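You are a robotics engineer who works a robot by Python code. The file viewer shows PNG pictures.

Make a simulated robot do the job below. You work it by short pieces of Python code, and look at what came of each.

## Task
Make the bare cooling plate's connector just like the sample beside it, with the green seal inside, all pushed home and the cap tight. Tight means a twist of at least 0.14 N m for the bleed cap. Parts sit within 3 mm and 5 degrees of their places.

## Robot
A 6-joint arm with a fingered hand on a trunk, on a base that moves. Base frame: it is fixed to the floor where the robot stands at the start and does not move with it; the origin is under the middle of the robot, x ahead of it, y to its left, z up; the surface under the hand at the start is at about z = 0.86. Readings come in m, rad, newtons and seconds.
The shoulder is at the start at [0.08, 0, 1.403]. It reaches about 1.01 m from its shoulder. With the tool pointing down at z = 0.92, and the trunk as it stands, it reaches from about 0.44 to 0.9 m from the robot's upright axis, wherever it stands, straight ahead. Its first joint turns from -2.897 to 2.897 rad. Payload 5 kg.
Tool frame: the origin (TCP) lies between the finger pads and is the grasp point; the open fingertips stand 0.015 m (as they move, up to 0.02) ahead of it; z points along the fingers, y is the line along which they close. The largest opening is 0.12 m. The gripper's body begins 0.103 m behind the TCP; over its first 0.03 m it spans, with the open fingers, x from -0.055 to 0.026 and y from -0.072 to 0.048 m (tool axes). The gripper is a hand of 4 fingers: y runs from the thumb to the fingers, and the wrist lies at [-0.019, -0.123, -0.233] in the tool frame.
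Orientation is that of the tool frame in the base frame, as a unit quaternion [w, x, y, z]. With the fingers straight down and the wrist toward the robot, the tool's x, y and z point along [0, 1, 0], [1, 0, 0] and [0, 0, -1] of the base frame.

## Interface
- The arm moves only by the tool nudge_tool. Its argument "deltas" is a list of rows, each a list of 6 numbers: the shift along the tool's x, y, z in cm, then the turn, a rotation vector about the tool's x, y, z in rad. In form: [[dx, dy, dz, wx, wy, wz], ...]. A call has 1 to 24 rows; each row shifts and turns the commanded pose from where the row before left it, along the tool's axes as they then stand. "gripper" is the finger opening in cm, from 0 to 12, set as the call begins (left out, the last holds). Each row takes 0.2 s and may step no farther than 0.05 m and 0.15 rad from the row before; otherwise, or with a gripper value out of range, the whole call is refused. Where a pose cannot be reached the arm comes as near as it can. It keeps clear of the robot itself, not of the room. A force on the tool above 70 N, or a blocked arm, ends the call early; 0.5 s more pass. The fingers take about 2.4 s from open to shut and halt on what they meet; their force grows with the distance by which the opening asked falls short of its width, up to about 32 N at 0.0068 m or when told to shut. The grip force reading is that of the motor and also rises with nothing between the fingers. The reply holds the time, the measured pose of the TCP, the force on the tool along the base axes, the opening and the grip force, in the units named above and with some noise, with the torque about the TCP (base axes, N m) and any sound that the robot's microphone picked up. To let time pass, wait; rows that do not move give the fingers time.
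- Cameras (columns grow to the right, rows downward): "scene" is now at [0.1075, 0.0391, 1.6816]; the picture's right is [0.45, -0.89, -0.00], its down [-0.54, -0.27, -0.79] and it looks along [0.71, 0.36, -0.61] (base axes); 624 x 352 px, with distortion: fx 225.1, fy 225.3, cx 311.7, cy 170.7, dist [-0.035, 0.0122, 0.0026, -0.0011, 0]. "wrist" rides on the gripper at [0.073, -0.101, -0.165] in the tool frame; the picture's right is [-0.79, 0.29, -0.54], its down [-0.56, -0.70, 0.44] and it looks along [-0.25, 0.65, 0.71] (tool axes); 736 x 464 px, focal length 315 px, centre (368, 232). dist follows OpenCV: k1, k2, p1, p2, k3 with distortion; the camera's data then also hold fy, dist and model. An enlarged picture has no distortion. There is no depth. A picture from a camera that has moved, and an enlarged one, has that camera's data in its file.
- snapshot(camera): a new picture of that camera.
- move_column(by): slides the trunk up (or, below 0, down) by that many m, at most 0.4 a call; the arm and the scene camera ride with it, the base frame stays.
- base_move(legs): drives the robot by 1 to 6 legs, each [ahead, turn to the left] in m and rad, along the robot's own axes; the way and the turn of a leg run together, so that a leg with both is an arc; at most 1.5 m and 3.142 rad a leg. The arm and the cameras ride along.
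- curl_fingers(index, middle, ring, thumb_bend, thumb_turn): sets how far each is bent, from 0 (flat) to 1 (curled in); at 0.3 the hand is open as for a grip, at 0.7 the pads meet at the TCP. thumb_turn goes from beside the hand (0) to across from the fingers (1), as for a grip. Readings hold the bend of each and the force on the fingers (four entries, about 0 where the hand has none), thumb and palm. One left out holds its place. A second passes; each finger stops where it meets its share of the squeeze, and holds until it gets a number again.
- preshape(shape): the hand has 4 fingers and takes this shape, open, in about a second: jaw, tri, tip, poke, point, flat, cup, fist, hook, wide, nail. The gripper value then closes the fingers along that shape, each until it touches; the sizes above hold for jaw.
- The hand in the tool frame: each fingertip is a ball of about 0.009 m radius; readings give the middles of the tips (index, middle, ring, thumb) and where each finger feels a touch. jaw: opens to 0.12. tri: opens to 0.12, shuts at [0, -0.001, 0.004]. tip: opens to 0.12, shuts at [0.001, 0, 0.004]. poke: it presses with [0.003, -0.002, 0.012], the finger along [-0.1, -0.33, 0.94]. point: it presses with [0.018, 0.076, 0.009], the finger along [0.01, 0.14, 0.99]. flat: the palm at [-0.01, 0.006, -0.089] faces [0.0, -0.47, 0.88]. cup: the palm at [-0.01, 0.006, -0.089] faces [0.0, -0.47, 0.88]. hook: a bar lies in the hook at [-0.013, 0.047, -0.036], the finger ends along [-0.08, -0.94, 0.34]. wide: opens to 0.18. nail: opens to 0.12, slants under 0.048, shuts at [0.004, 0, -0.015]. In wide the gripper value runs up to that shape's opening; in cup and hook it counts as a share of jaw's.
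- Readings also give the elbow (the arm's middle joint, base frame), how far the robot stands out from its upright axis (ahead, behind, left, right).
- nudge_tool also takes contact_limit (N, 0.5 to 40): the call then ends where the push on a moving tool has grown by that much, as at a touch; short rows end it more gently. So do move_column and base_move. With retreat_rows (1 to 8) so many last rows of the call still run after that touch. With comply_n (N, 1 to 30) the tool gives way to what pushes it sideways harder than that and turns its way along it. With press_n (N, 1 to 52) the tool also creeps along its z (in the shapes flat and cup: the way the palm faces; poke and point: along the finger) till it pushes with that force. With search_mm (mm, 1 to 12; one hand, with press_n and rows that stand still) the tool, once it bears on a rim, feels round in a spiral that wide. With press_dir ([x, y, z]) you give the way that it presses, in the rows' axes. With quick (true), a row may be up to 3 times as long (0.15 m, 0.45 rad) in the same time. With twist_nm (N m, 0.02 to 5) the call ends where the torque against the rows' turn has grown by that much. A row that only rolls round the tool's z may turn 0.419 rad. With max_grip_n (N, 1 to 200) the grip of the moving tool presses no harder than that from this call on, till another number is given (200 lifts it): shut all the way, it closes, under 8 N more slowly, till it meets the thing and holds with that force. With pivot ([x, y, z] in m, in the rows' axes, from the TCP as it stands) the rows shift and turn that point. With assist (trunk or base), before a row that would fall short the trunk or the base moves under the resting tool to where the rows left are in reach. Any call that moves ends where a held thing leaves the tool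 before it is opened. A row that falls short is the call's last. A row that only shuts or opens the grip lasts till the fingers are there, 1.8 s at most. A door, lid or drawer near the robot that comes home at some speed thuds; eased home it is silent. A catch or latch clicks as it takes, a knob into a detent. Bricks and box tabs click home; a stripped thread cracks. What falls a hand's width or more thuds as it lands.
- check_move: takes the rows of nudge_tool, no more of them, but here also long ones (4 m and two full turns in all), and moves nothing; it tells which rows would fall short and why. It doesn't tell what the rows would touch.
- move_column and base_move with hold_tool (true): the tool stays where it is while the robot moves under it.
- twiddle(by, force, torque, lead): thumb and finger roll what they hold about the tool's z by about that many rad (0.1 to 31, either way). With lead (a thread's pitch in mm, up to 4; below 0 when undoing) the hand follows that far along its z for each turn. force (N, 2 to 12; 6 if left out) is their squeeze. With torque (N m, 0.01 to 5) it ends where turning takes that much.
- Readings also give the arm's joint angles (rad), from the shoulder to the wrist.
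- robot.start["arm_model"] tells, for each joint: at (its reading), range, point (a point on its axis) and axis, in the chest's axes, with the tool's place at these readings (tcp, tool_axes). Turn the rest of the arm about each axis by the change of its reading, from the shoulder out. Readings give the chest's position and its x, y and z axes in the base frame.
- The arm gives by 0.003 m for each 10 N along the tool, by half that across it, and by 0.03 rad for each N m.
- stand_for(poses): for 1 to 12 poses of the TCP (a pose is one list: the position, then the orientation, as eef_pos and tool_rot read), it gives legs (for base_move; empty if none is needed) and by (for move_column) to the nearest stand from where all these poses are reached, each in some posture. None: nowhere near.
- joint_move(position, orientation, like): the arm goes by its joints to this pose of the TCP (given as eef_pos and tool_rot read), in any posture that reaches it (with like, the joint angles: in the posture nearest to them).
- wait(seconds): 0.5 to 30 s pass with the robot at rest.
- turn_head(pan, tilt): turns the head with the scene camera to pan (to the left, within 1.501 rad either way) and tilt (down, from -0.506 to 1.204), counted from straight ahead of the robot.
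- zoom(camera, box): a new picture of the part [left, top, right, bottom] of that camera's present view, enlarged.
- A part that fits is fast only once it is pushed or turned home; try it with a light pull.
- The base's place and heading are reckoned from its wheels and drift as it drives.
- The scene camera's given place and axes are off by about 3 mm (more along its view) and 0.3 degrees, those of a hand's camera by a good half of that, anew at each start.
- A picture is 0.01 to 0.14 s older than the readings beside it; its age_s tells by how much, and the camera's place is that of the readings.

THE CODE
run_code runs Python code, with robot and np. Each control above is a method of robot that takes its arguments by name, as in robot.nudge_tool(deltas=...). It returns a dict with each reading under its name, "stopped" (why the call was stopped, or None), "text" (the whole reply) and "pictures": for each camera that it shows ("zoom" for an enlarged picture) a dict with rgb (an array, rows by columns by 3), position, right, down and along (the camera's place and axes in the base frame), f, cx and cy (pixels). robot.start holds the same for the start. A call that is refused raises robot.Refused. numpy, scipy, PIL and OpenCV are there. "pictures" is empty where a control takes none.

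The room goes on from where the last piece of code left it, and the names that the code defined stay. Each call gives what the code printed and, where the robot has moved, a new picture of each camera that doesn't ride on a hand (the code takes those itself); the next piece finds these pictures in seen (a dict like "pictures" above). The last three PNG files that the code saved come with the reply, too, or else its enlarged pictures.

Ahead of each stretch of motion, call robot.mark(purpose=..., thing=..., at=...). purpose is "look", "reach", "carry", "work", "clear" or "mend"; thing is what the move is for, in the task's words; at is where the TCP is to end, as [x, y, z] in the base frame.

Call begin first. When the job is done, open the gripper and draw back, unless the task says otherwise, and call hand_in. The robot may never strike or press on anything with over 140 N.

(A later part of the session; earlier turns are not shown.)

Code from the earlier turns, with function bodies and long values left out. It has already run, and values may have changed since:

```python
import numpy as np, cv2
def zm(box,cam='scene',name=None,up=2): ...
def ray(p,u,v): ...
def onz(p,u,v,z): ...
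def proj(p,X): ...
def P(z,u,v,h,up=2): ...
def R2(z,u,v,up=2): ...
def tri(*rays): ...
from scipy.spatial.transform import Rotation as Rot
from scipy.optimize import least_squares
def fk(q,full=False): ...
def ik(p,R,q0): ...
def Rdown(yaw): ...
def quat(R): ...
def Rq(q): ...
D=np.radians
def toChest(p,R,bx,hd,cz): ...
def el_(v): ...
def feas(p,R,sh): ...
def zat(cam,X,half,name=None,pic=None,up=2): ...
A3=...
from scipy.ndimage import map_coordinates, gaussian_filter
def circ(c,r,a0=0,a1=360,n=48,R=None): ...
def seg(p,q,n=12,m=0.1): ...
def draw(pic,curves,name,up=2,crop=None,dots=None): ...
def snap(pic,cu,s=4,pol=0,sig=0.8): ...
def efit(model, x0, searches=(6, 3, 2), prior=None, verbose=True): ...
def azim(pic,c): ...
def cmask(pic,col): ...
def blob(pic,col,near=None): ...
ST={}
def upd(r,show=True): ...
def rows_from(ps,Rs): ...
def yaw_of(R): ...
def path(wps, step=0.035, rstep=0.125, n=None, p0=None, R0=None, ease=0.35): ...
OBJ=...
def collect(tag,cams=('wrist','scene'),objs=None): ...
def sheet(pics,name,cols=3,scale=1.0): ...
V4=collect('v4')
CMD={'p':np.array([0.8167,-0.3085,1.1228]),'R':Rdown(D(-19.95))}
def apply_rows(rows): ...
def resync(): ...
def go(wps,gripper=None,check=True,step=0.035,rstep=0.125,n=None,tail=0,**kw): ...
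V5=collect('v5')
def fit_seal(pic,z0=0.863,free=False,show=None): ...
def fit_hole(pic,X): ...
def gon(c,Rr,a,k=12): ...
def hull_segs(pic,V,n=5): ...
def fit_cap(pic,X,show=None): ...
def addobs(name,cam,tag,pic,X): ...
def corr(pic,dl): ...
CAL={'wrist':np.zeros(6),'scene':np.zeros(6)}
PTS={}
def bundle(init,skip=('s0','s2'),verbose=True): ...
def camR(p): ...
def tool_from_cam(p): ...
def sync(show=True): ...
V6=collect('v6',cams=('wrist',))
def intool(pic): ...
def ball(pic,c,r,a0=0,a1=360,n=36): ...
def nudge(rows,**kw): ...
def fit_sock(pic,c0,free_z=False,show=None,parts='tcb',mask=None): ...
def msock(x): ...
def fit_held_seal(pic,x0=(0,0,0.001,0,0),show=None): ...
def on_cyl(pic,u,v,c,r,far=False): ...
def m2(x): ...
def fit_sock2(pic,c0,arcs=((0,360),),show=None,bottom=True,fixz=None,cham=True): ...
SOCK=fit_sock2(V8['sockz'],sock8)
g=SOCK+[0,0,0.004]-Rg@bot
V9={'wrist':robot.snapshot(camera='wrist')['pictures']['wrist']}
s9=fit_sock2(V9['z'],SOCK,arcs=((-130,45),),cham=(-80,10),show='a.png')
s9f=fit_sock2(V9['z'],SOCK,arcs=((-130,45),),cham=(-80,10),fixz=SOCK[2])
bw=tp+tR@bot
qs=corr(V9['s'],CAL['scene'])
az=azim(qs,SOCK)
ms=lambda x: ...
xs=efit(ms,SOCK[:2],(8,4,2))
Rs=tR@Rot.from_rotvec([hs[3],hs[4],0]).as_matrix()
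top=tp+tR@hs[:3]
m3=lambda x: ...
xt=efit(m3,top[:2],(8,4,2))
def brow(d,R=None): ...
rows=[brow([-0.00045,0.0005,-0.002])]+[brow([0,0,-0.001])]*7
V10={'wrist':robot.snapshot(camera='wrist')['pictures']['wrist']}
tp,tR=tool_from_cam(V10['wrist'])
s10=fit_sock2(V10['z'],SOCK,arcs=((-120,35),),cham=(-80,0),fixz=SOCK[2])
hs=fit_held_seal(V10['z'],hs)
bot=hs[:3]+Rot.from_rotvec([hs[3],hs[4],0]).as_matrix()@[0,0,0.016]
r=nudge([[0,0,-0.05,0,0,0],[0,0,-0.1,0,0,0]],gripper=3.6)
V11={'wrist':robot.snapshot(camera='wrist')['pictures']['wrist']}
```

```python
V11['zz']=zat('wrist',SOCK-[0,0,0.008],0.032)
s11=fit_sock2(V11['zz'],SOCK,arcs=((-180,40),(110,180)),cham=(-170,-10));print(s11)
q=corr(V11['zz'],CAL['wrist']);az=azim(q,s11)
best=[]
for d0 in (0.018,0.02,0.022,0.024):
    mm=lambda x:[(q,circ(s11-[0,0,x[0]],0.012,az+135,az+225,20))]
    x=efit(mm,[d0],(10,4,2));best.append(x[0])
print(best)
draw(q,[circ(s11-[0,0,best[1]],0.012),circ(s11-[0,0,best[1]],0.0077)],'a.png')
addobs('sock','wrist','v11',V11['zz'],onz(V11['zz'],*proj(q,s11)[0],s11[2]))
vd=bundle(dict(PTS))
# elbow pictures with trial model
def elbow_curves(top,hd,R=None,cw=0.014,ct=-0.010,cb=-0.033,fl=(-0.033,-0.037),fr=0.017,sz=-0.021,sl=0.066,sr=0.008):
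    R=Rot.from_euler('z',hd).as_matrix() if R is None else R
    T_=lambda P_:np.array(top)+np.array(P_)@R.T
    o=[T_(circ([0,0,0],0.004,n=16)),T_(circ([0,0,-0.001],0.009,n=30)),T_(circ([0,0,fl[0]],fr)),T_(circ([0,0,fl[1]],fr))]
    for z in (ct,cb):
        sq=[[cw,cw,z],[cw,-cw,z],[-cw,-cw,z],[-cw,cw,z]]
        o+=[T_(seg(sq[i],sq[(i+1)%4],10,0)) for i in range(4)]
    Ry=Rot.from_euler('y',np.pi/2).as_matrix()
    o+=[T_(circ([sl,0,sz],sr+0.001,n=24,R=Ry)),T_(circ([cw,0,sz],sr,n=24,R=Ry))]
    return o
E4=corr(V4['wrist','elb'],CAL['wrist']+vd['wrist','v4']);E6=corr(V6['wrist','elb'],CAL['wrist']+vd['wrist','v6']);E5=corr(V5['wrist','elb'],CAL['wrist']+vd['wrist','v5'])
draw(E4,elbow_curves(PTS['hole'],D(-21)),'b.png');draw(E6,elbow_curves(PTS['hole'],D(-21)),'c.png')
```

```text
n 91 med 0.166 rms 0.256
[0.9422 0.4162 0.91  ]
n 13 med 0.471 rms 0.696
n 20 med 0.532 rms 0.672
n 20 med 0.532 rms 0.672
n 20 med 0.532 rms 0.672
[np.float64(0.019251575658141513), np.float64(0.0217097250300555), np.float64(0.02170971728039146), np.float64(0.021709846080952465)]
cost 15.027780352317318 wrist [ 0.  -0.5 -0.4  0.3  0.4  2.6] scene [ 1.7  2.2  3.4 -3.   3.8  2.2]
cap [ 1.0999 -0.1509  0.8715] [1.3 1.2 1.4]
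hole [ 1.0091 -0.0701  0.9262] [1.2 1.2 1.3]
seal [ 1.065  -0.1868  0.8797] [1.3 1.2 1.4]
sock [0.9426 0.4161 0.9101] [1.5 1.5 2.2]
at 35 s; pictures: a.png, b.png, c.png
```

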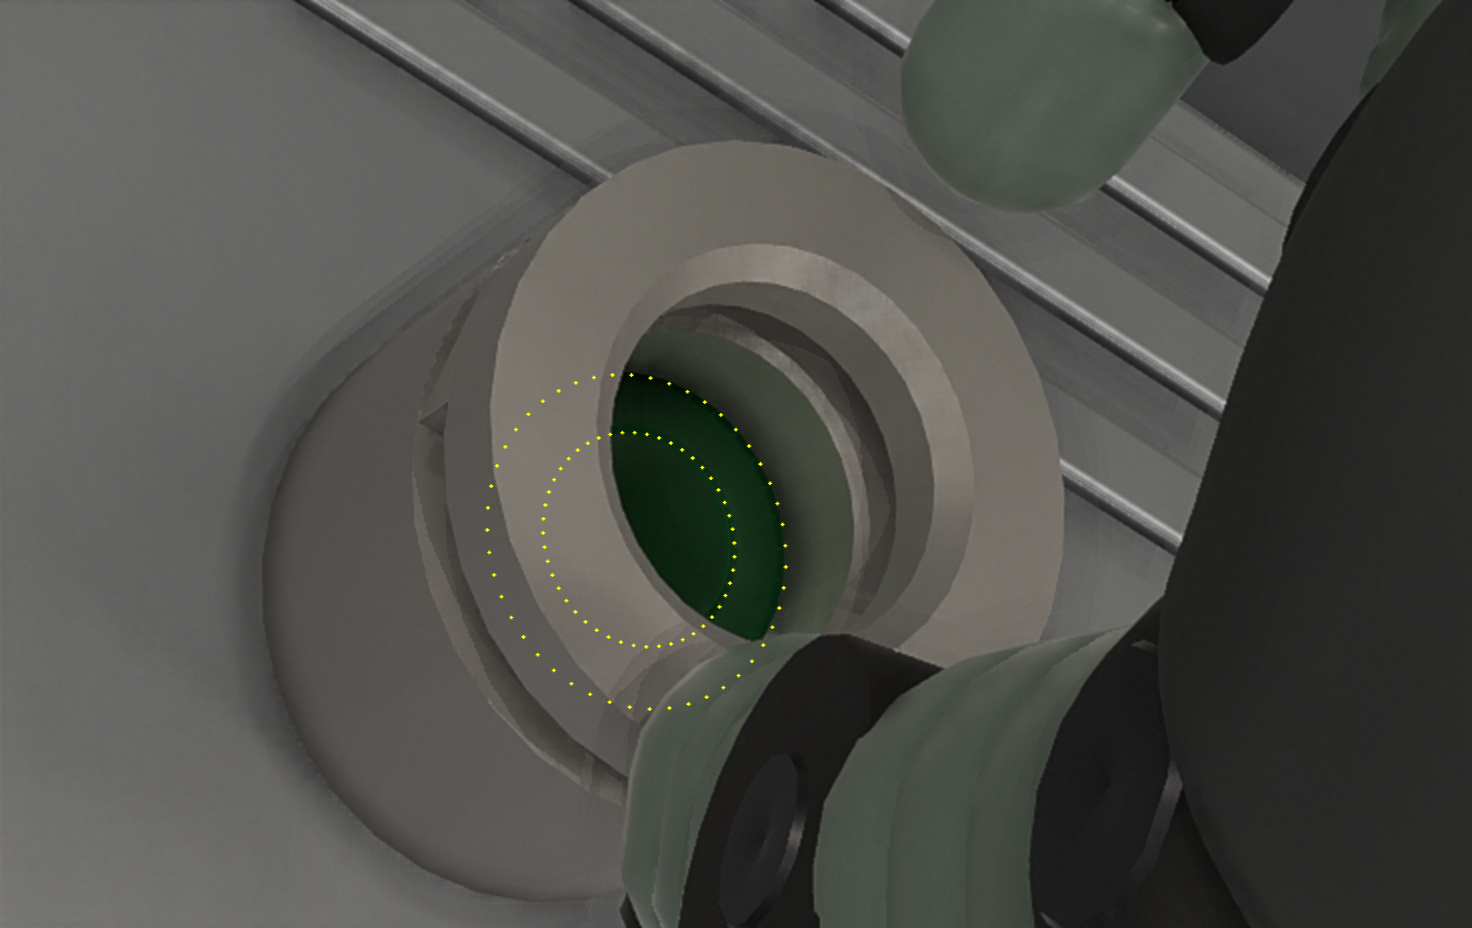

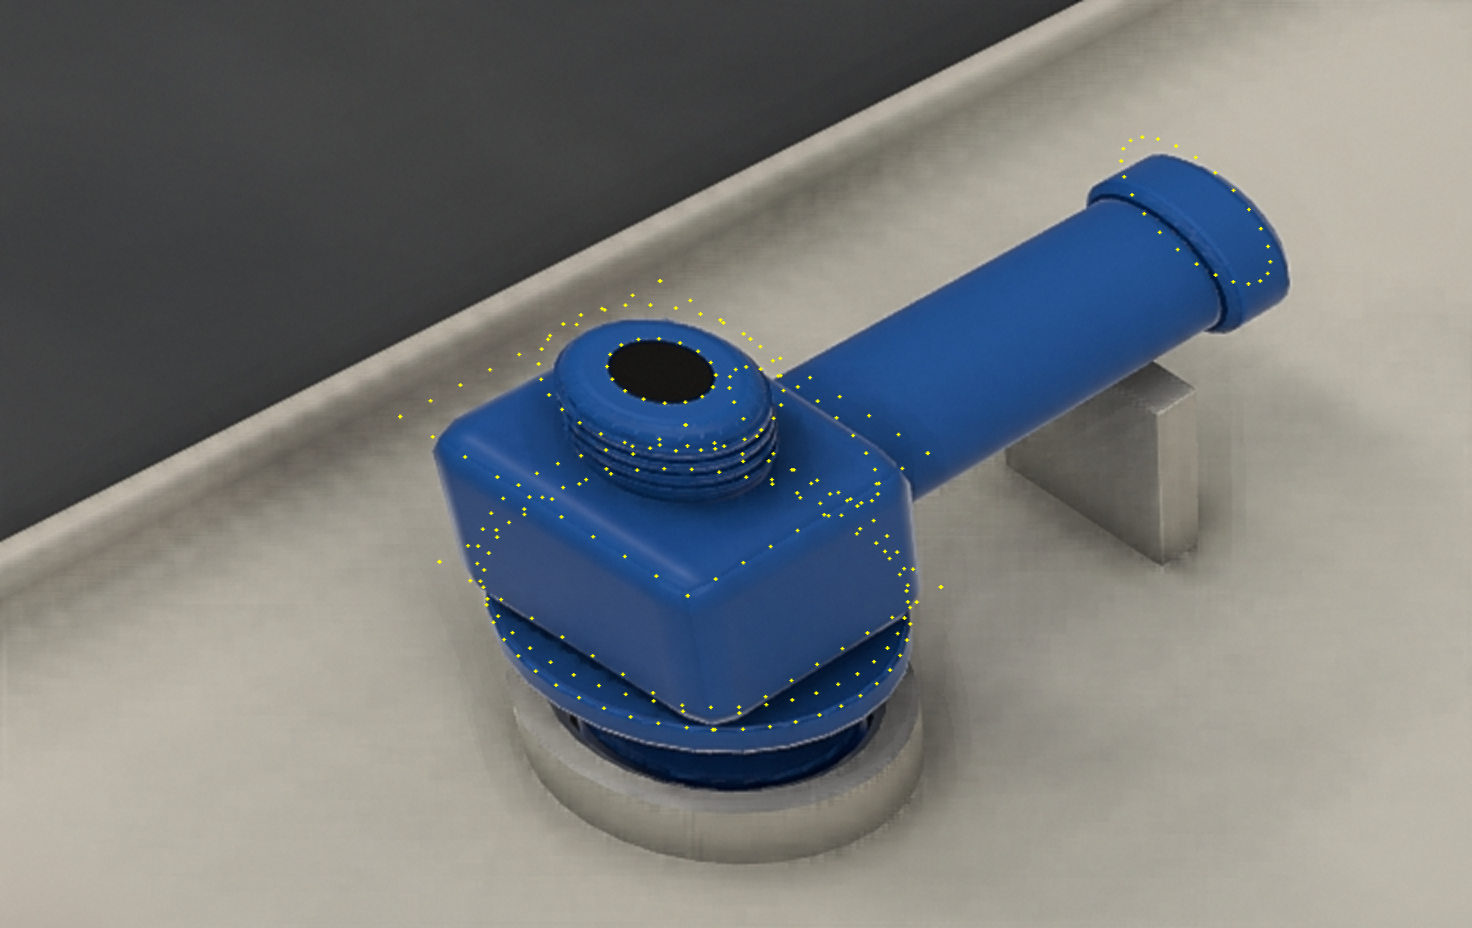

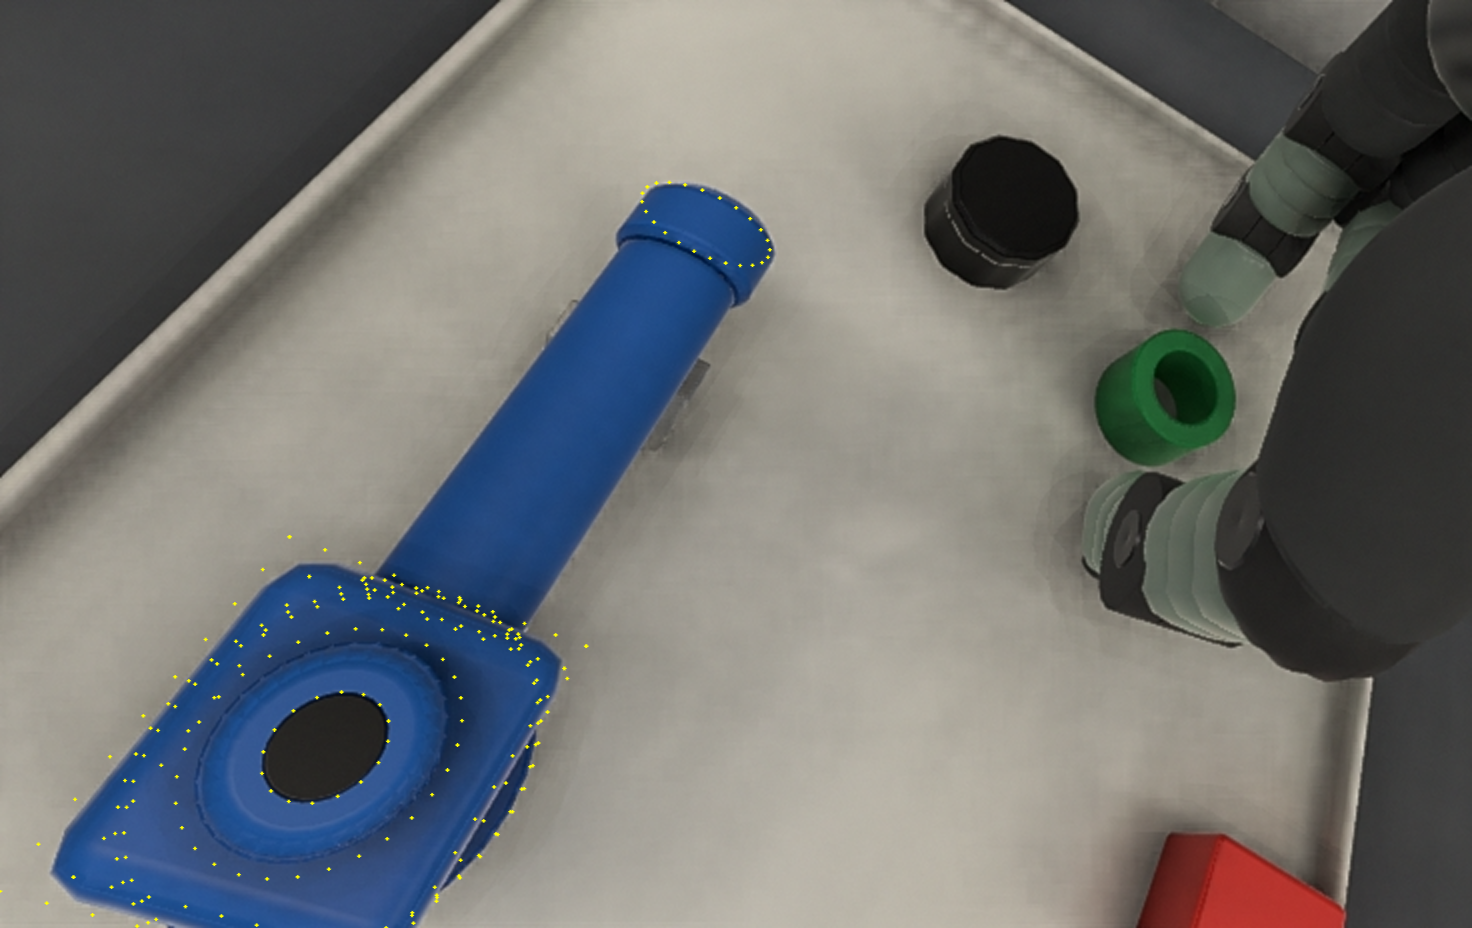

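```python
def sph(n=60):
    i=np.arange(n)+0.5;ph=np.arccos(1-2*i/n);th=np.pi*(1+5**0.5)*i
    return np.stack([np.cos(th)*np.sin(ph),np.sin(th)*np.sin(ph),np.cos(ph)],1)
SP=sph(120);RY=Rot.from_euler('y',np.pi/2).as_matrix()
def rbox(lo,hi,r):
    lo=np.array(lo)+r;hi=np.array(hi)-r
    return np.concatenate([np.array([x,y,z])+r*SP for x in (lo[0],hi[0]) for y in (lo[1],hi[1]) for z in (lo[2],hi[2])])
def cylz(r,z0,z1,b=0.0005): return np.concatenate([circ([0,0,z0],r-b),circ([0,0,z0+b],r),circ([0,0,z1-b],r),circ([0,0,z1],r-b)])
def cylx(r,x0,x1,z,b=0.0005): return cylz(r,x0,x1,b)@RY.T+[0,0,z]
def colimg(pic,col):
    k='_c'+col
    if k not in pic:
        f=gaussian_filter(pic['rgb'].astype(float),(0.7,0.7,0));r,g,b=f[...,0],f[...,1],f[...,2]
        pic[k]={'b':b-r,'r':r-g,'g':g-r,'k':-f.mean(2)}[col]
    return pic[k]
def outline(pic,prims,sp=6):
    uvs=[proj(pic,p) for p in prims];hl=[cv2.convexHull(u.astype(np.float32),returnPoints=False)[:,0] for u in uvs]
    polys=[u[h].astype(np.float32) for u,h in zip(uvs,hl)];off=np.r_[0,np.cumsum([len(p) for p in prims])];out=[]
    for k,(u,h) in enumerate(zip(uvs,hl)):
        cen=u[h].mean(0);acc=0
        for a_,b_ in zip(h,np.roll(h,-1)):
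            d=u[b_]-u[a_];L=np.linalg.norm(d)
            if L<1e-6: continue
            nr=np.array([d[1],-d[0]])/L
            if nr@(u[a_]-cen)<0: nr=-nr
            while acc<L:
                pt=u[a_]+d*acc/L
                if all(cv2.pointPolygonTest(pl,(float(pt[0]),float(pt[1])),True)<-2 for j,pl in enumerate(polys) if j!=k): out.append((off[k]+a_,off[k]+b_,acc/L,*nr))
                acc+=sp
            acc-=L
    o=np.array(out);return o[:,0].astype(int),o[:,1].astype(int),o[:,2:3],o[:,3:5]
def snapc(pic,uv,nr,col,s,thr=12):
    g=colimg(pic,col);ts=np.arange(-s-0.5,s+0.51,0.25);Q=uv[:,None,:]+ts[None,:,None]*nr[:,None,:]
    I=map_coordinates(g,[Q[...,1],Q[...,0]],order=1,mode='nearest');M=np.maximum(I[:,:-4]-I[:,4:],0);tt=ts[2:-2]
    k=M.argmax(1);w=M.max(1);off=np.zeros(len(k))
    for i,kk in enumerate(k):
        lo,hi=max(kk-5,0),min(kk+6,len(tt));m=np.maximum(M[i,lo:hi]-0.5*w[i],0);off[i]=(m*tt[lo:hi]).sum()/max(m.sum(),1e-9)
    H,Wd=g.shape;e=uv+off[:,None]*nr
    o=e+3*nr;outv=map_coordinates(g,[o[:,1],o[:,0]],order=1,mode='nearest')
    ok=(k>0)&(k<len(tt)-1)&(w>thr*0.4)&(uv[:,0]>3)&(uv[:,0]<Wd-4)&(uv[:,1]>3)&(uv[:,1]<H-4)
    if col!='k': ok&=outv<25
    return e,ok
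def sfit(pics,prims,x0,col,searches=(12,6,3,2),extra=None,prior=None,show=None,verbose=True,keep=None):
    x=np.array(x0,float)
    for s in searches:
        Pm=prims(x);A=np.concatenate(Pm);dat=[]
        for ip,pic in enumerate(pics):
            i,j,t,nr=outline(pic,Pm);uv=proj(pic,A[i]*(1-t)+A[j]*t);e,ok=snapc(pic,uv,nr,col,s)
            if keep is not None: ok&=keep(ip,uv)
            dat.append((pic,i[ok],j[ok],t[ok],nr[ok],e[ok]))
        sn=[snap(m[0],m[1],min(s,6)) for m in extra(x)] if extra else []
        def f(x):
            A=np.concatenate(prims(x));res=[((proj(pic,A[i]*(1-t)+A[j]*t)-e)*nr).sum(1) for pic,i,j,t,nr,e in dat]
            if extra: res+=[(((proj(m[0],m[1])-e)*nr).sum(1))[ok] for m,(e,nr,ok) in zip(extra(x),sn)]
            if prior: res.append(np.array(prior(x)))
            return np.concatenate(res)
        so=least_squares(f,x,loss='soft_l1',f_scale=0.4,x_scale='jac',max_nfev=40);x=so.x
    if verbose: print('n',len(so.fun),'med',np.median(np.abs(so.fun)).round(3),'rms',np.sqrt((so.fun**2).mean()).round(3))
    if show:
        Pm=prims(x);A=np.concatenate(Pm)
        for pic,d,nm in zip(pics,dat,show):
            if nm is None: continue
            i,j,t,nr=outline(pic,Pm);draw(pic,[A[i]*(1-t)+A[j]*t]+([m[1] for m in extra(x) if m[0] is pic] if extra else []),nm,dots=d[5])
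    return x
EN=['cw','ct','cb','cr','ft','fb','fr','sz','sl','sr','br','bl','nr']
ED=dict(cw=0.0135,ct=-0.011,cb=-0.035,cr=0.002,ft=-0.036,fb=-0.040,fr=0.017,sz=-0.023,sl=0.067,sr=0.008,br=0.009,bl=0.007,nr=0.0082)
def elbow_prims(d,spig=None):
    o=[rbox([-d['cw'],-d['cw'],d['cb']],[d['cw'],d['cw'],d['ct']],d['cr']),cylz(d['nr'],d['ct'],0,0.0012),cylz(d['fr'],d['fb'],d['ft'],0.0003),
       cylx(d['sr'],0.005,d['sl']-0.002,d['sz']),cylx(d['br'],d['sl']-d['bl'],d['sl'],d['sz'],0.0008)]
    o.append(cylz(0.012,d['fb']-(spig or 0.012),d['fb'],0.0012))
    return o
def place(pr,p,R): return [np.array(p)+a@R.T for a in pr]
Es=corr(V4['scene','elb'],CAL['scene']+vd['scene','v4']);E3=corr(A3['w'],CAL['wrist']+vd['wrist','v3'])
x0=np.r_[D(-21),[ED[k] for k in EN]]
pr=lambda x:place(elbow_prims(dict(zip(EN,x[1:]))),PTS['hole'],Rot.from_euler('z',x[0]).as_matrix())
x=sfit([E4,E6,E5,Es,E3],pr,x0,'b',prior=lambda x:(x[1:]-x0[1:])/0.002,show=['a.png','b.png',None,'c.png',None])
print(np.degrees(x[0]),{k:round(1000*v,1) for k,v in zip(EN,x[1:])})
ED=dict(zip(EN,x[1:]));EH=x[0]
```

```text
n 673 med 0.197 rms 0.459
-21.366237509686655 {'cw': np.float64(13.8), 'ct': np.float64(-11.2), 'cb': np.float64(-37.0), 'cr': np.float64(4.1), 'ft': np.float64(-36.7), 'fb': np.float64(-43.7), 'fr': np.float64(16.9), 'sz': np.float64(-25.2), 'sl': np.float64(68.9), 'sr': np.float64(7.9), 'br': np.float64(9.3), 'bl': np.float64(8.7), 'nr': np.float64(7.3)}
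at 35 s; pictures: a.png, b.png, c.png
```

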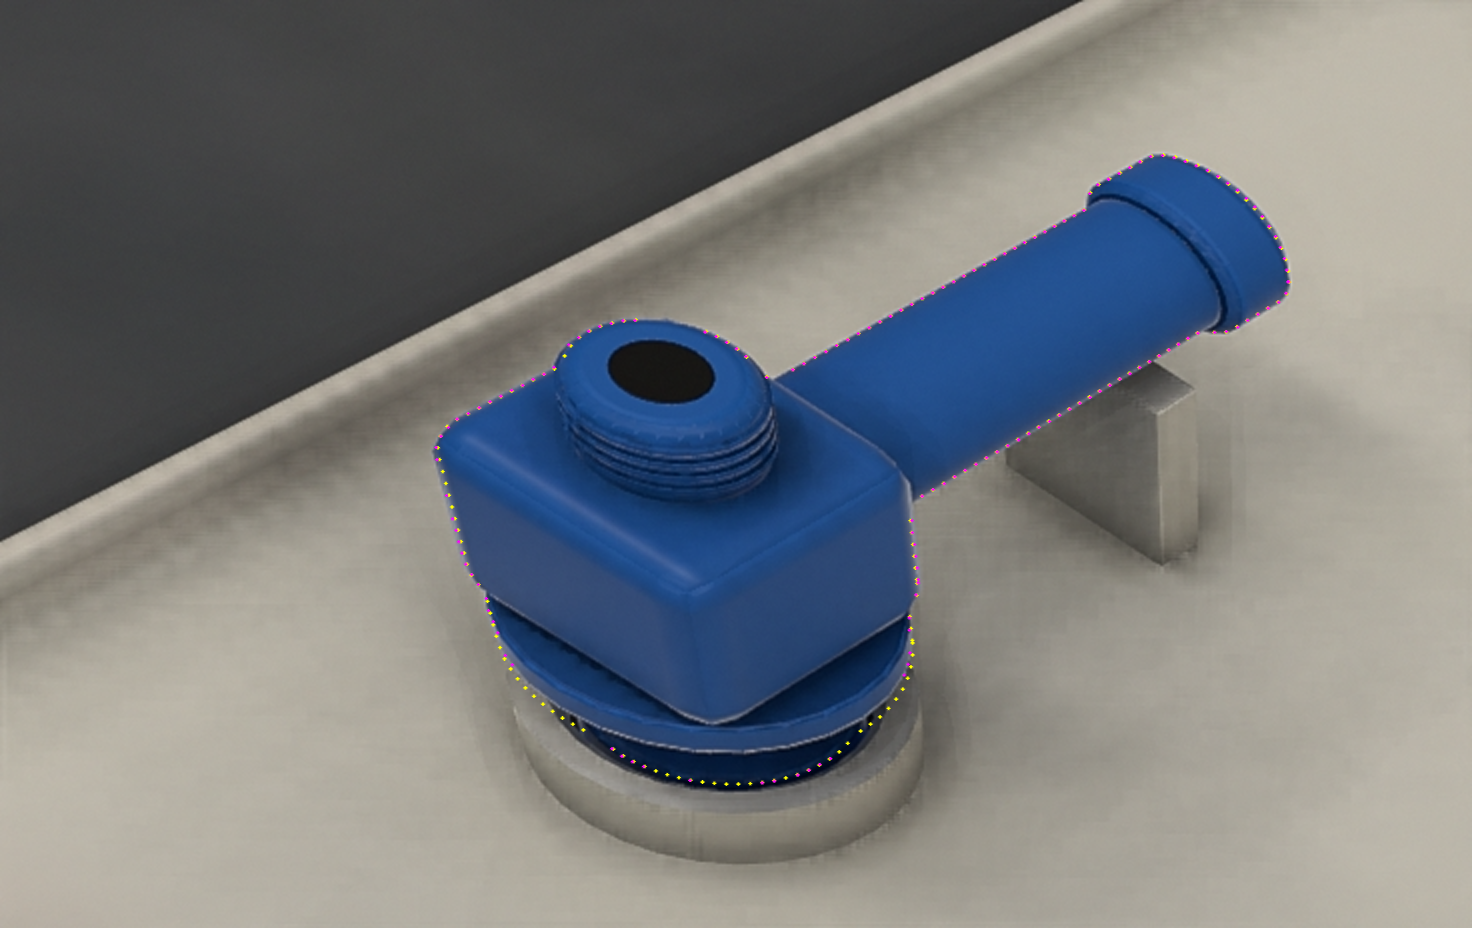

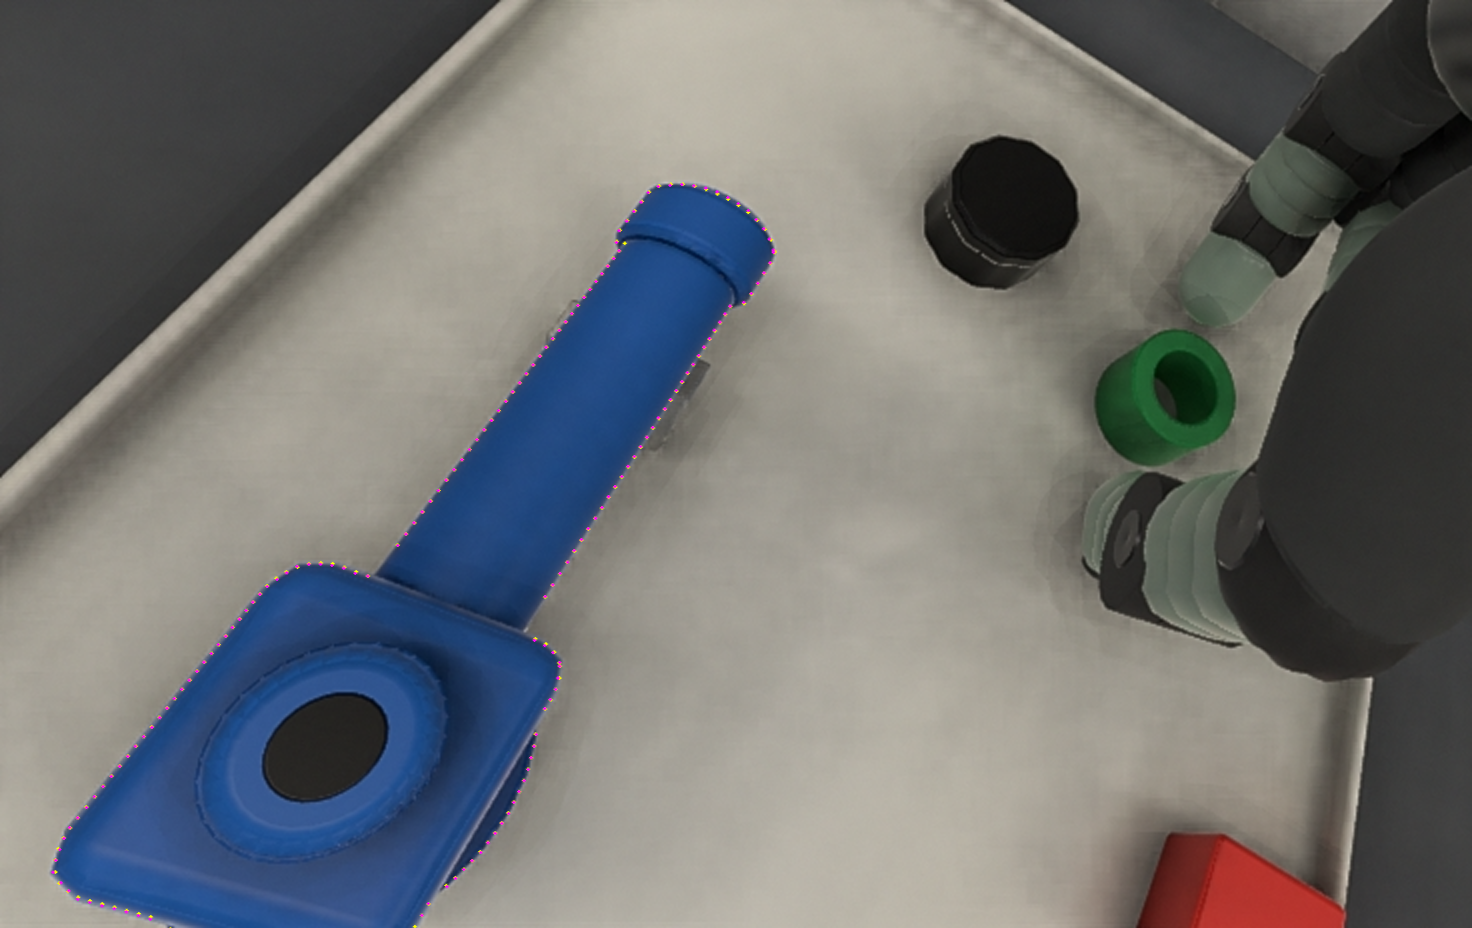

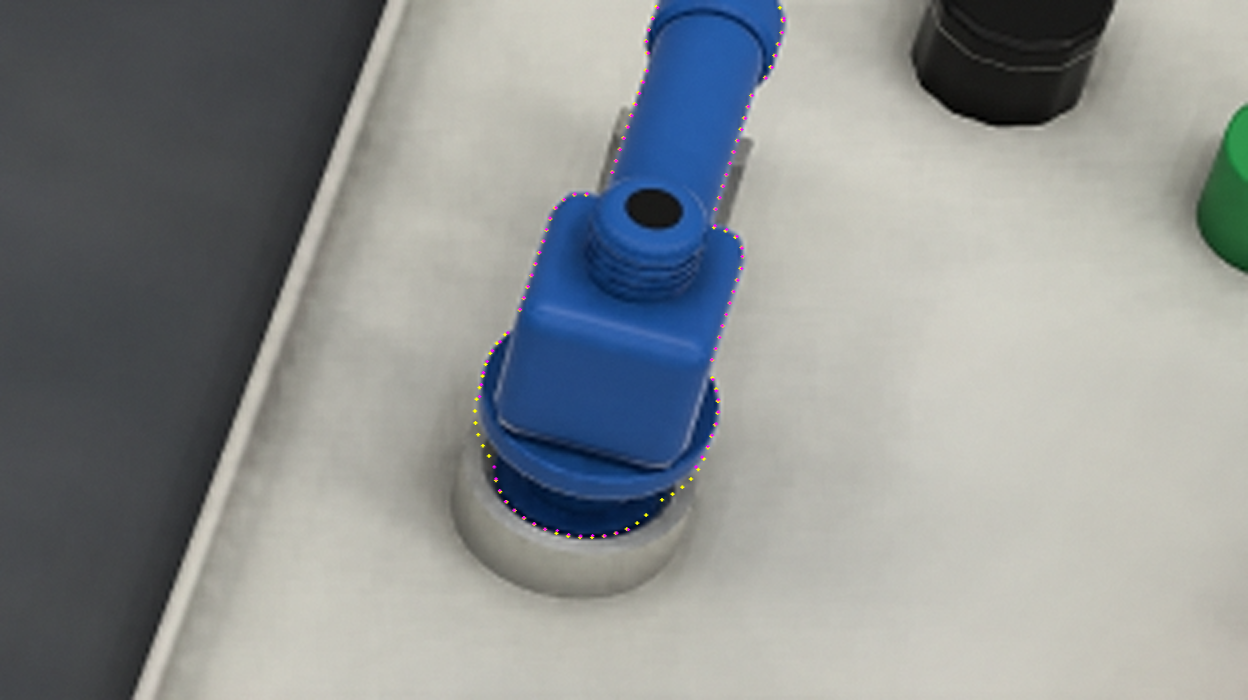

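```python
ED.update(fb=-0.041,ft=-0.0375)
def margins(wps,step=0.042,rstep=0.125):
    rows=path(wps,step,rstep,None,CMD['p'],CMD['R']);p,R=CMD['p'].copy(),CMD['R'].copy();out=[]
    cp=np.array(ST['r']['chest position']);sh_=cp+0.08*np.array(ST['r']['chest axes'][0])
    for w in rows:
        p=p+R@np.array(w[:3])/100;R=R@Rot.from_rotvec(w[3:]).as_matrix();f=feas(p,R,sh_);out.append([*p,yaw_of(R),f['d'],f['bend'],f['elz']])
    out=np.array(out);print(len(rows),'rows; max d %.3f max bend %.2f min elbow z %.3f'%(np.nanmax(out[:,4]),np.nanmax(out[:,5]),np.nanmin(out[:,6])))
    return out
tp,tR=sync();CMD['p']=tp.copy();CMD['R']=tR.copy()
ey=np.degrees(EH)+90
pre=PTS['hole']+Rdown(D(ey))@[0.006,-0.004,0];pre[2]=0.958
wps=[(tp+[0,-0.002,0.035],-19),([0.955,0.33,0.975],-12),([0.995,0.08,0.972],40),(pre,ey)]
o=margins(wps)
robot.mark(purpose='reach',thing='blue elbow connector',at=list(pre))
if np.nanmax(o[:,5])<1.97:
    r=go(wps,gripper=4.8,step=0.042);sync()
    OBJ['elb']=([1.015,-0.072,0.9],0.05)
    V12=collect('v12',cams=('wrist',));print(V12.keys())
    sheet([v for k,v in V12.items() if isinstance(k,tuple)]+[V12['wrist']],'a.png',2,1.0)
else: print(o)
```

```text
camtool [0.9415 0.4151 0.9277] yaw -19.36 z [ 0.0067 -0.0031 -1.    ] eef-camtool mm [ 0.1 -0.5 -0.9] cmd-camtool [-0.3 -0.4  0.5]
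17 rows; max d 0.711 max bend 1.88 min elbow z 0.984
t 39.0 p [1.0027, -0.0745, 0.9556] yaw 68.68 z [-0.006  0.003 -1.   ] F [0.3, 0.3, -1.0] T [0.0, 0.02, 0.0] w 0.0455 gf 0.1 ff [0.0, 0.0, 0.0, 0.1, 0.1, 0.0] stop None ["joints allow a turn about the tool's z of: [3.142, -0.349]"]
cmd [ 1.0021 -0.0716  0.958 ] meas-cmd mm [ 0.6 -2.9 -2.4]
camtool [ 1.0025 -0.0714  0.9552] yaw 68.79 z [-0.0035  0.0024 -1.    ] eef-camtool mm [ 0.2 -3.1  0.4] cmd-camtool [-0.5 -0.2  2.8]
dict_keys(['wrist', ('wrist', 'cap'), ('wrist', 'elb')])
at 39 s; pictures: scene, a.png
```

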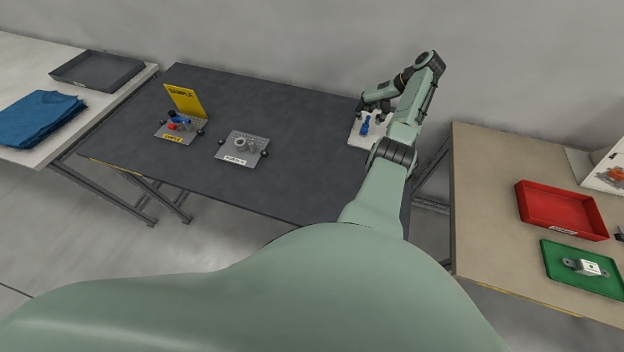

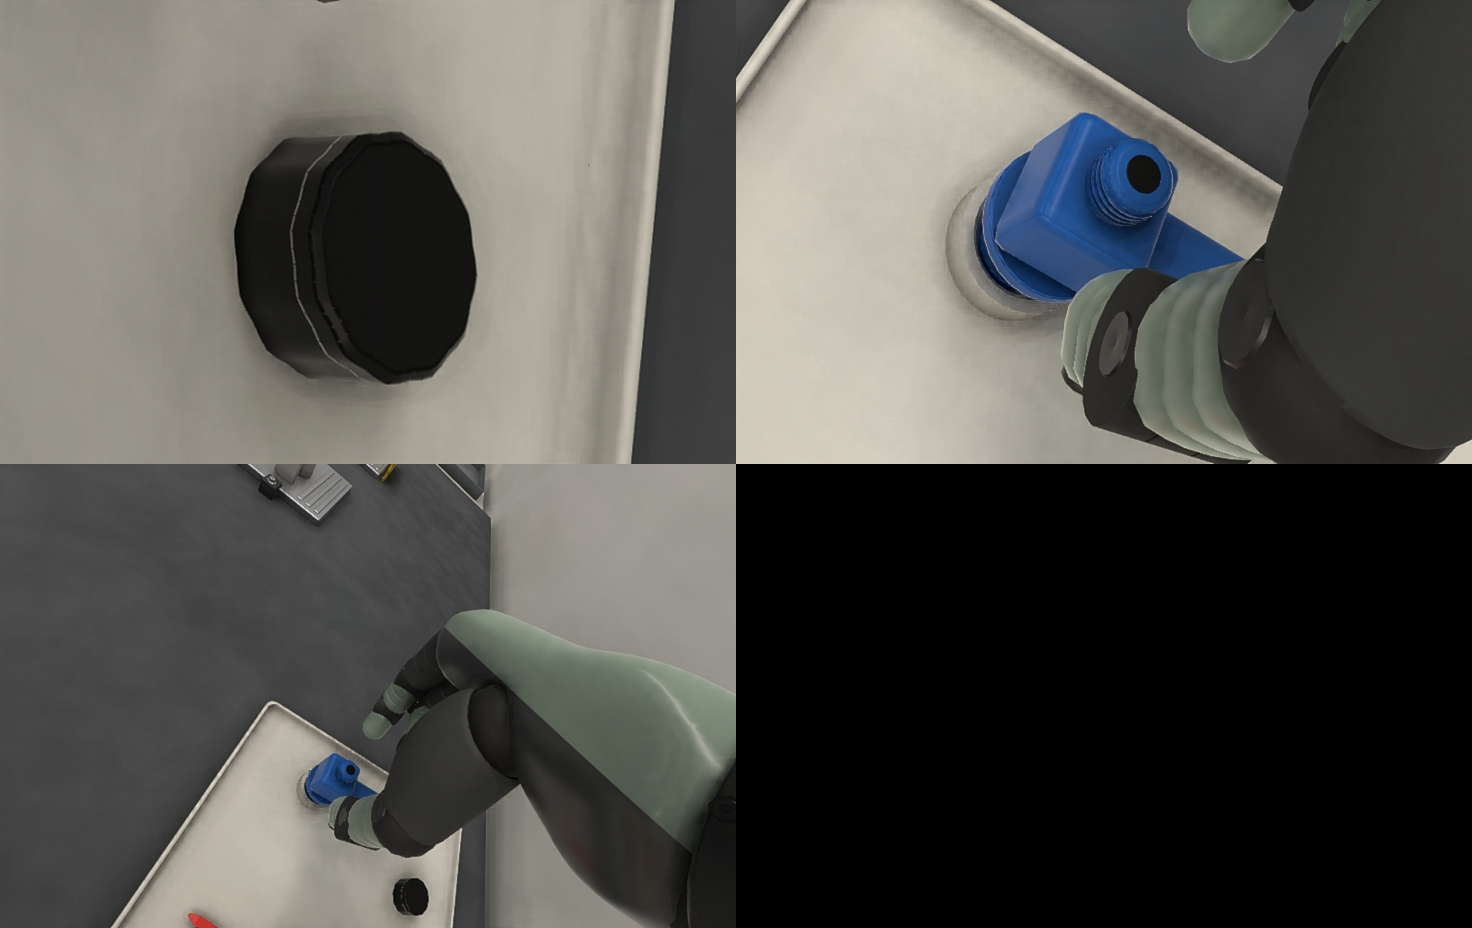

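```python
h,rr=fit_hole(V12['wrist','elb'],PTS['hole']);addobs('hole','wrist','v12',V12['wrist','elb'],h)
k=fit_cap(V12['wrist','cap'],PTS['cap']);addobs('cap','wrist','v12',V12['wrist','cap'],[k[0],k[1],PTS['cap'][2]])
print(h,rr,k)
vd=bundle(dict(PTS));print({k:(1000*v).round(1) for k,v in vd.items() if k[0]=='wrist'})
for rw in ([0]*6,[100,0,0,0,0,0],[0,-100,0,0,0,0],[0,0,-100,0,0,0]):
    print(robot.check_move(deltas=[rw])['text'])
```

```text
[ 1.0096 -0.0674  0.9262] 0.003902534027848086 [ 1.1011 -0.1478  0.0137  0.0158  0.3047]
cost 19.29850119598698 wrist [-1.   0.1 -1.6  0.2 -0.5  3.4] scene [ 0.9  2.7  2.7 -3.4  3.1  2. ]
cap [ 1.0989 -0.1491  0.8715] [0.6 0.5 1.4]
hole [ 1.0081 -0.0684  0.9262] [0.5 0.5 1.3]
seal [ 1.064  -0.1851  0.8796] [0.5 0.5 1.3]
sock [0.9412 0.4177 0.9103] [1.  1.  2.2]
{('wrist', 'v11'): array([ 0.1, -0.3,  0.1,  0.2,  0.1, -0. ]), ('wrist', 'v12'): array([-0. ,  0.2, -0.1, -0.4, -0.1,  0.4]), ('wrist', 'v3'): array([ 0.1,  0.2,  0.1, -0.1,  0.4, -0.3]), ('wrist', 'v4'): array([ 0.1, -0.5,  0.1,  0.6,  0. ,  0.6]), ('wrist', 'v5'): array([-0.3, -0.5, -0.1,  0.4, -0.3,  0.3]), ('wrist', 'v6'): array([ 0. ,  0.6, -0.2, -0.3, -0.1, -0.1]), ('wrist', 'v8'): array([-0.2,  0.3, -0.1, -0.3, -0.2, -0. ])}
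every row is in reach
fingertips at the last pose, as now bent (base frame): [[1.015, -0.042, 0.951], [1.013, -0.081, 1.012], [1.032, -0.092, 1.022], [0.992, -0.105, 0.954]]
would fall short: row 1 (row 1: joint 5 at its end (1 is at the shoulder); short by 0.949 m and 0.0 rad; no clear posture reaches the last pose from here; with assist the robot looks for a place from which the rows are in reach)
fingertips at the last pose, as now bent (base frame): [[0.083, 0.32, 0.955], [0.081, 0.281, 1.015], [0.099, 0.269, 1.025], [0.06, 0.257, 0.957]]
would fall short: row 1 (row 1: the arm is stretched; short by 0.839 m and 0.0 rad; no clear posture reaches the last pose from here; with assist the robot looks for a place from which the rows are in reach)
fingertips at the last pose, as now bent (base frame): [[0.654, -0.974, 0.952], [0.652, -1.013, 1.013], [0.67, -1.024, 1.023], [0.631, -1.037, 0.954]]
would fall short: row 1 (row 1: joint 5 at its end (1 is at the shoulder); short by 0.9 m and 0.0 rad; no clear posture reaches the last pose from here; with assist the robot looks for a place from which the rows are in reach)
fingertips at the last pose, as now bent (base frame): [[1.018, -0.042, 1.951], [1.016, -0.081, 2.012], [1.035, -0.093, 2.022], [0.995, -0.105, 1.954]]
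at 39 s; pictures: scene
```

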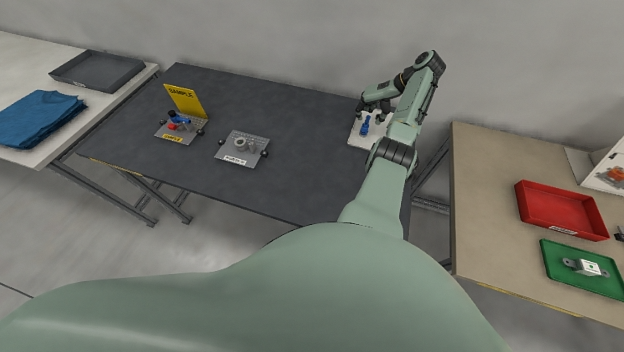

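```python
import re,ast
def ck_tips(row):
    t=robot.check_move(deltas=[[float(v) for v in row]])['text']
    return np.array(ast.literal_eval(t.split('(base frame): ')[1].split('\n')[0]))
def getcmd(rot=True):
    Pp=[ck_tips([0,0,0,*w]) for w in ([0,0,0],[np.pi,0,0],[0,np.pi,0],[0,0,np.pi])]
    p=np.mean(Pp,axis=(0,1));R=CMD['R']
    if rot:
        ex=(ck_tips([350,0,0,0,0,0])-Pp[0]).mean(0)/3.5;ey_=(ck_tips([0,350,0,0,0,0])-Pp[0]).mean(0)/3.5
        U,_,Vt=np.linalg.svd(np.stack([ex,ey_,np.cross(ex,ey_)],1));R=U@Vt
    print('true cmd',p,'yaw %.2f'%yaw_of(R),'z',R[:,2],'was off mm',(1000*(CMD['p']-p)).round(1))
    CMD['p'],CMD['R']=p,R
def resync(): getcmd(False)
getcmd()
ey=np.degrees(EH)+90
g=PTS['hole']+Rdown(D(ey))@[-0.001,0.0005,0];g[2]=PTS['hole'][2]-0.0245+0.0045
robot.mark(purpose='reach',thing='blue elbow connector',at=list(g))
r=go([(g+[0,0,0.025],ey),(g,ey)],gripper=4.4,step=0.016);print(r['fingertips']);sync()
V13=collect('v13',cams=('wrist','scene'),objs=['elb','cap']);print(V13.keys())
tp,tR=tool_from_cam(V13['wrist'])
h,rr=fit_hole(V13['wrist','elb'],PTS['hole']);addobs('hole','wrist','v13',V13['wrist','elb'],h)
k=fit_cap(V13['wrist','cap'],PTS['cap']);addobs('cap','wrist','v13',V13['wrist','cap'],[k[0],k[1],PTS['cap'][2]])
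vd=bundle(dict(PTS));print('elbow top in tool',tR.T@(PTS['hole']-tp))
sheet([V13['wrist','elb'],V13['scene','elb']],'a.png',2,1.2)
```

```text
Traceback (most recent call last):
  File "code36", line 15, in <module>
    getcmd()
    ~~~~~~^^
  File "code36", line 10, in getcmd
    ex=(ck_tips([350,0,0,0,0,0])-Pp[0]).mean(0)/3.5;ey_=(ck_tips([0,350,0,0,0,0])-Pp[0]).mean(0)/3.5
        ~~~~~~~^^^^^^^^^^^^^^^^^
  File "code36", line 4, in ck_tips
    t=robot.check_move(deltas=[[float(v) for v in row]])['text']
      ~~~~~~~~~~~~~~~~^^^^^^^^^^^^^^^^^^^^^^^^^^^^^^^^^^
Refused: 350.0 is not a number from -150 to 150
at 39 s; pictures: scene
```

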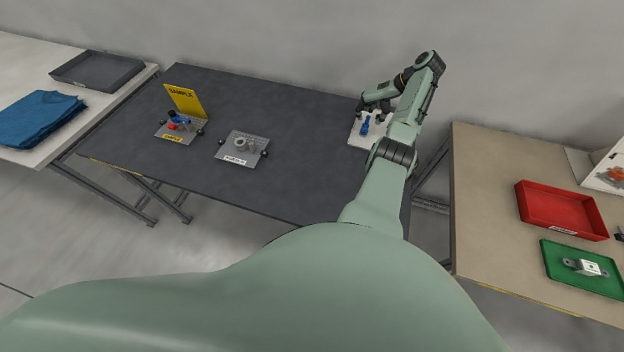

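```python
def getcmd(rot=True):
    Pp=[ck_tips([0,0,0,*w]) for w in ([0,0,0],[np.pi,0,0],[0,np.pi,0],[0,0,np.pi])]
    p=np.mean(Pp,axis=(0,1));R=CMD['R']
    if rot:
        ex=(ck_tips([140,0,0,0,0,0])-Pp[0]).mean(0)/1.4;ey_=(ck_tips([0,140,0,0,0,0])-Pp[0]).mean(0)/1.4
        U,_,Vt=np.linalg.svd(np.stack([ex,ey_,np.cross(ex,ey_)],1));R=U@Vt
    print('true cmd',p,'yaw %.2f'%yaw_of(R),'z',R[:,2],'was off mm',(1000*(CMD['p']-p)).round(1))
    CMD['p'],CMD['R']=p,R
getcmd()
assert np.linalg.norm(CMD['p']-ST['p'])<0.006
ey=np.degrees(EH)+90
g=PTS['hole']+Rdown(D(ey))@[-0.001,0.0005,0];g[2]=PTS['hole'][2]-0.0245+0.0045
robot.mark(purpose='reach',thing='blue elbow connector',at=list(g))
r=go([(g+[0,0,0.025],ey),(g,ey)],gripper=4.8,step=0.016);print(r['fingertips']);sync()
V13=collect('v13',cams=('wrist','scene'),objs=['elb','cap']);print(V13.keys())
tp,tR=tool_from_cam(V13['wrist'])
h,rr=fit_hole(V13['wrist','elb'],PTS['hole']);addobs('hole','wrist','v13',V13['wrist','elb'],h)
k=fit_cap(V13['wrist','cap'],PTS['cap']);addobs('cap','wrist','v13',V13['wrist','cap'],[k[0],k[1],PTS['cap'][2]])
vd=bundle(dict(PTS));print('elbow top in tool',tR.T@(PTS['hole']-tp))
sheet([V13['wrist','elb'],V13['scene','elb']],'a.png',2,1.2)
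```

```text
true cmd [ 1.0036 -0.0726  0.9565] yaw 68.80 z [-0.0032  0.0011 -1.    ] was off mm [-1.5  1.   1.5]
t 40.1 p [1.0078, -0.0692, 0.9057] yaw 68.68 z [ 0.002 -0.    -1.   ] F [-1.0, 0.4, -0.8] T [-0.03, 0.0, -0.01] w 0.0455 gf 0.0 ff [0.0, 0.0, 0.1, 0.0, 0.0, 0.1] stop None ["joints allow a turn about the tool's z of: [3.491, -0.175]"]
cmd [ 1.0092 -0.0683  0.9062] meas-cmd mm [-1.4 -0.9 -0.5]
[[0.0001, 0.0333, 0.0057], [-0.0121, -0.0039, -0.0564], [-0.0329, -0.0085, -0.0655], [0.0001, -0.0339, 0.0027]]
camtool [ 1.0088 -0.0672  0.9054] yaw 68.80 z [ 0.001   0.0007 -1.    ] eef-camtool mm [-1.  -2.   0.3] cmd-camtool [ 0.4 -1.1  0.7]
dict_keys(['wrist', ('wrist', 'cap'), ('wrist', 'elb'), 'scene', ('scene', 'cap'), ('scene', 'elb')])
cost 20.406026634472965 wrist [-1.  -0.1 -1.5  0.2 -0.4  3.4] scene [ 0.9  2.6  2.8 -3.3  3.1  2.1]
cap [ 1.0992 -0.1492  0.8716] [0.5 0.4 1.3]
hole [ 1.0083 -0.0684  0.9262] [0.4 0.4 1.2]
seal [ 1.0642 -0.1852  0.8796] [0.5 0.4 1.3]
sock [0.9415 0.4177 0.9103] [1.  0.9 2.2]
elbow top in tool [-0.0001 -0.0013 -0.0207]
at 40 s; pictures: scene, a.png
```

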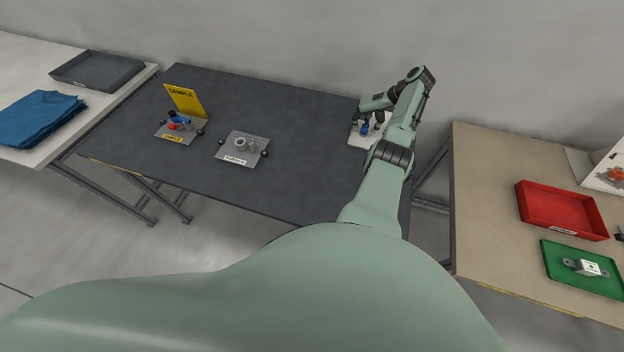

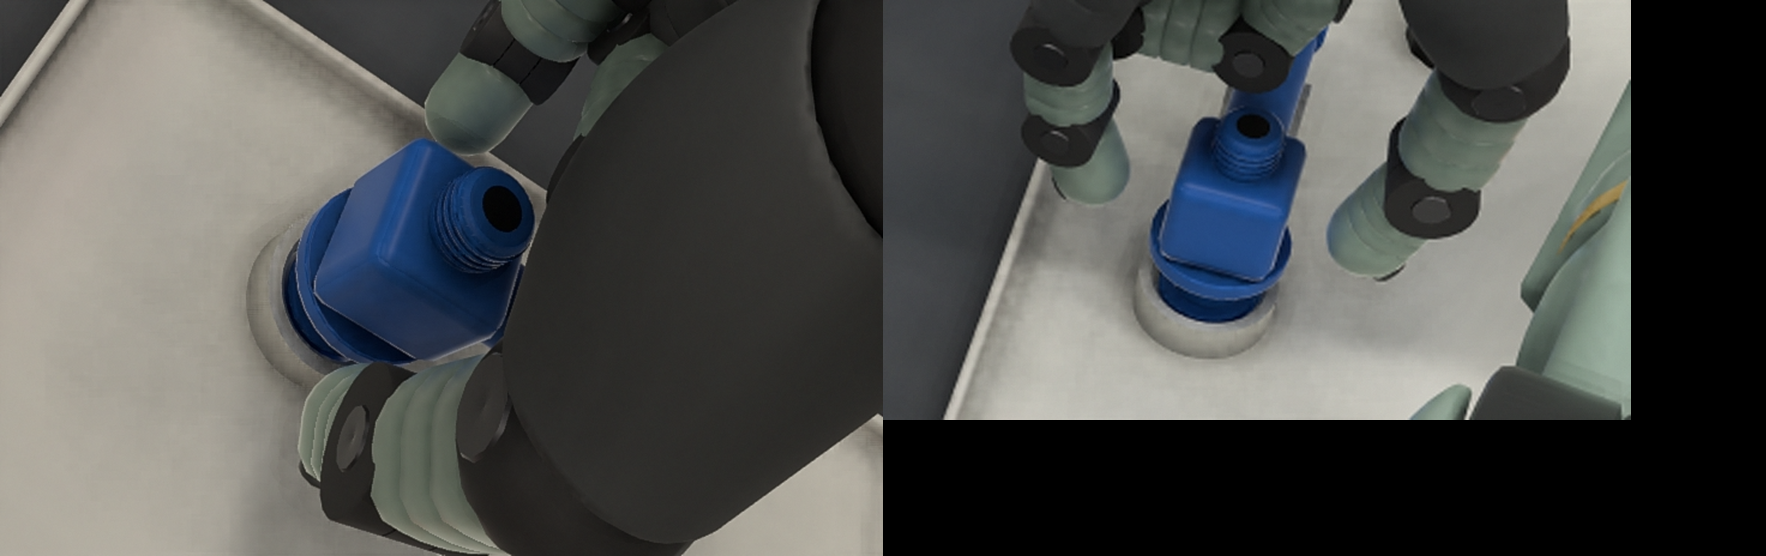

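```python
robot.mark(purpose='reach',thing='blue elbow connector',at=[1.009,-0.069,0.906])
r=nudge([[0,-0.05,0,0,0,0],[0]*6,[0]*6,[0]*6],gripper=0,max_grip_n=22)
print(r['fingertips']);sync()
V14=collect('v14',cams=('wrist','scene'),objs=['elb'])
tp,tR=tool_from_cam(V14['wrist'])
def fit_elbow(pics,p0,R0,show=None,spig=None,hole=True,searches=(12,6,3,2),keep=None):
    PR=elbow_prims(ED,spig)
    Rx=lambda x:Rot.from_rotvec(x[3:]).as_matrix()@R0
    ex=(lambda x:[(pic,circ(x[:3],0.004,n=30,R=Rx(x))) for pic in pics]) if hole else None
    x=sfit(pics,lambda x:place(PR,x[:3],Rx(x)),np.r_[p0,0,0,0],'b',searches,extra=ex,prior=lambda x:np.r_[(x[:3]-p0)/0.005,x[3:]/0.1],show=show,keep=keep)
    return x[:3],Rx(x)
pe,Re=fit_elbow([corr(V14['wrist','elb'],CAL['wrist']),corr(V14['scene','elb'],CAL['scene'])],PTS['hole'],Rot.from_euler('z',EH).as_matrix(),show=['a.png','b.png'])
print(pe,np.degrees(Rot.from_matrix(Re).as_euler('ZYX')),'in tool',tR.T@(pe-tp))
```

```text
t 42.6 p [1.0079, -0.0693, 0.9059] yaw 68.68 z [ 0.002 -0.    -1.   ] F [0.8, -0.4, -1.2] T [-0.01, 0.0, 0.01] w 0.021 gf 22.5 ff [20.3, 0.0, 0.0, 0.0, 20.3, 0.0] stop None ['mean force: [-0.18, 0.26, 0.25]', 'touch: [[0.0008, 0.0113, 0.0051], -, -, [-0.0003, -0.0161, 0.0028]]', "joints allow a turn about the tool's z of: [3.491, -0.175]"]
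[[0.0012, 0.0179, 0.0054], [-0.0112, -0.0036, -0.0691], [-0.0331, -0.0058, -0.0766], [0.0, -0.0224, 0.0032]]
camtool [ 1.0088 -0.0673  0.9057] yaw 68.77 z [ 0.0022 -0.0001 -1.    ] eef-camtool mm [-0.9 -2.   0.2] cmd-camtool [ 0.2 -1.5  0.5]
n 169 med 0.353 rms 0.54
[ 1.0088 -0.0696  0.9258] [-19.2989   0.3628   0.1227] in tool [-0.0008 -0.0021 -0.0201]
at 43 s; pictures: scene, a.png, b.png
```

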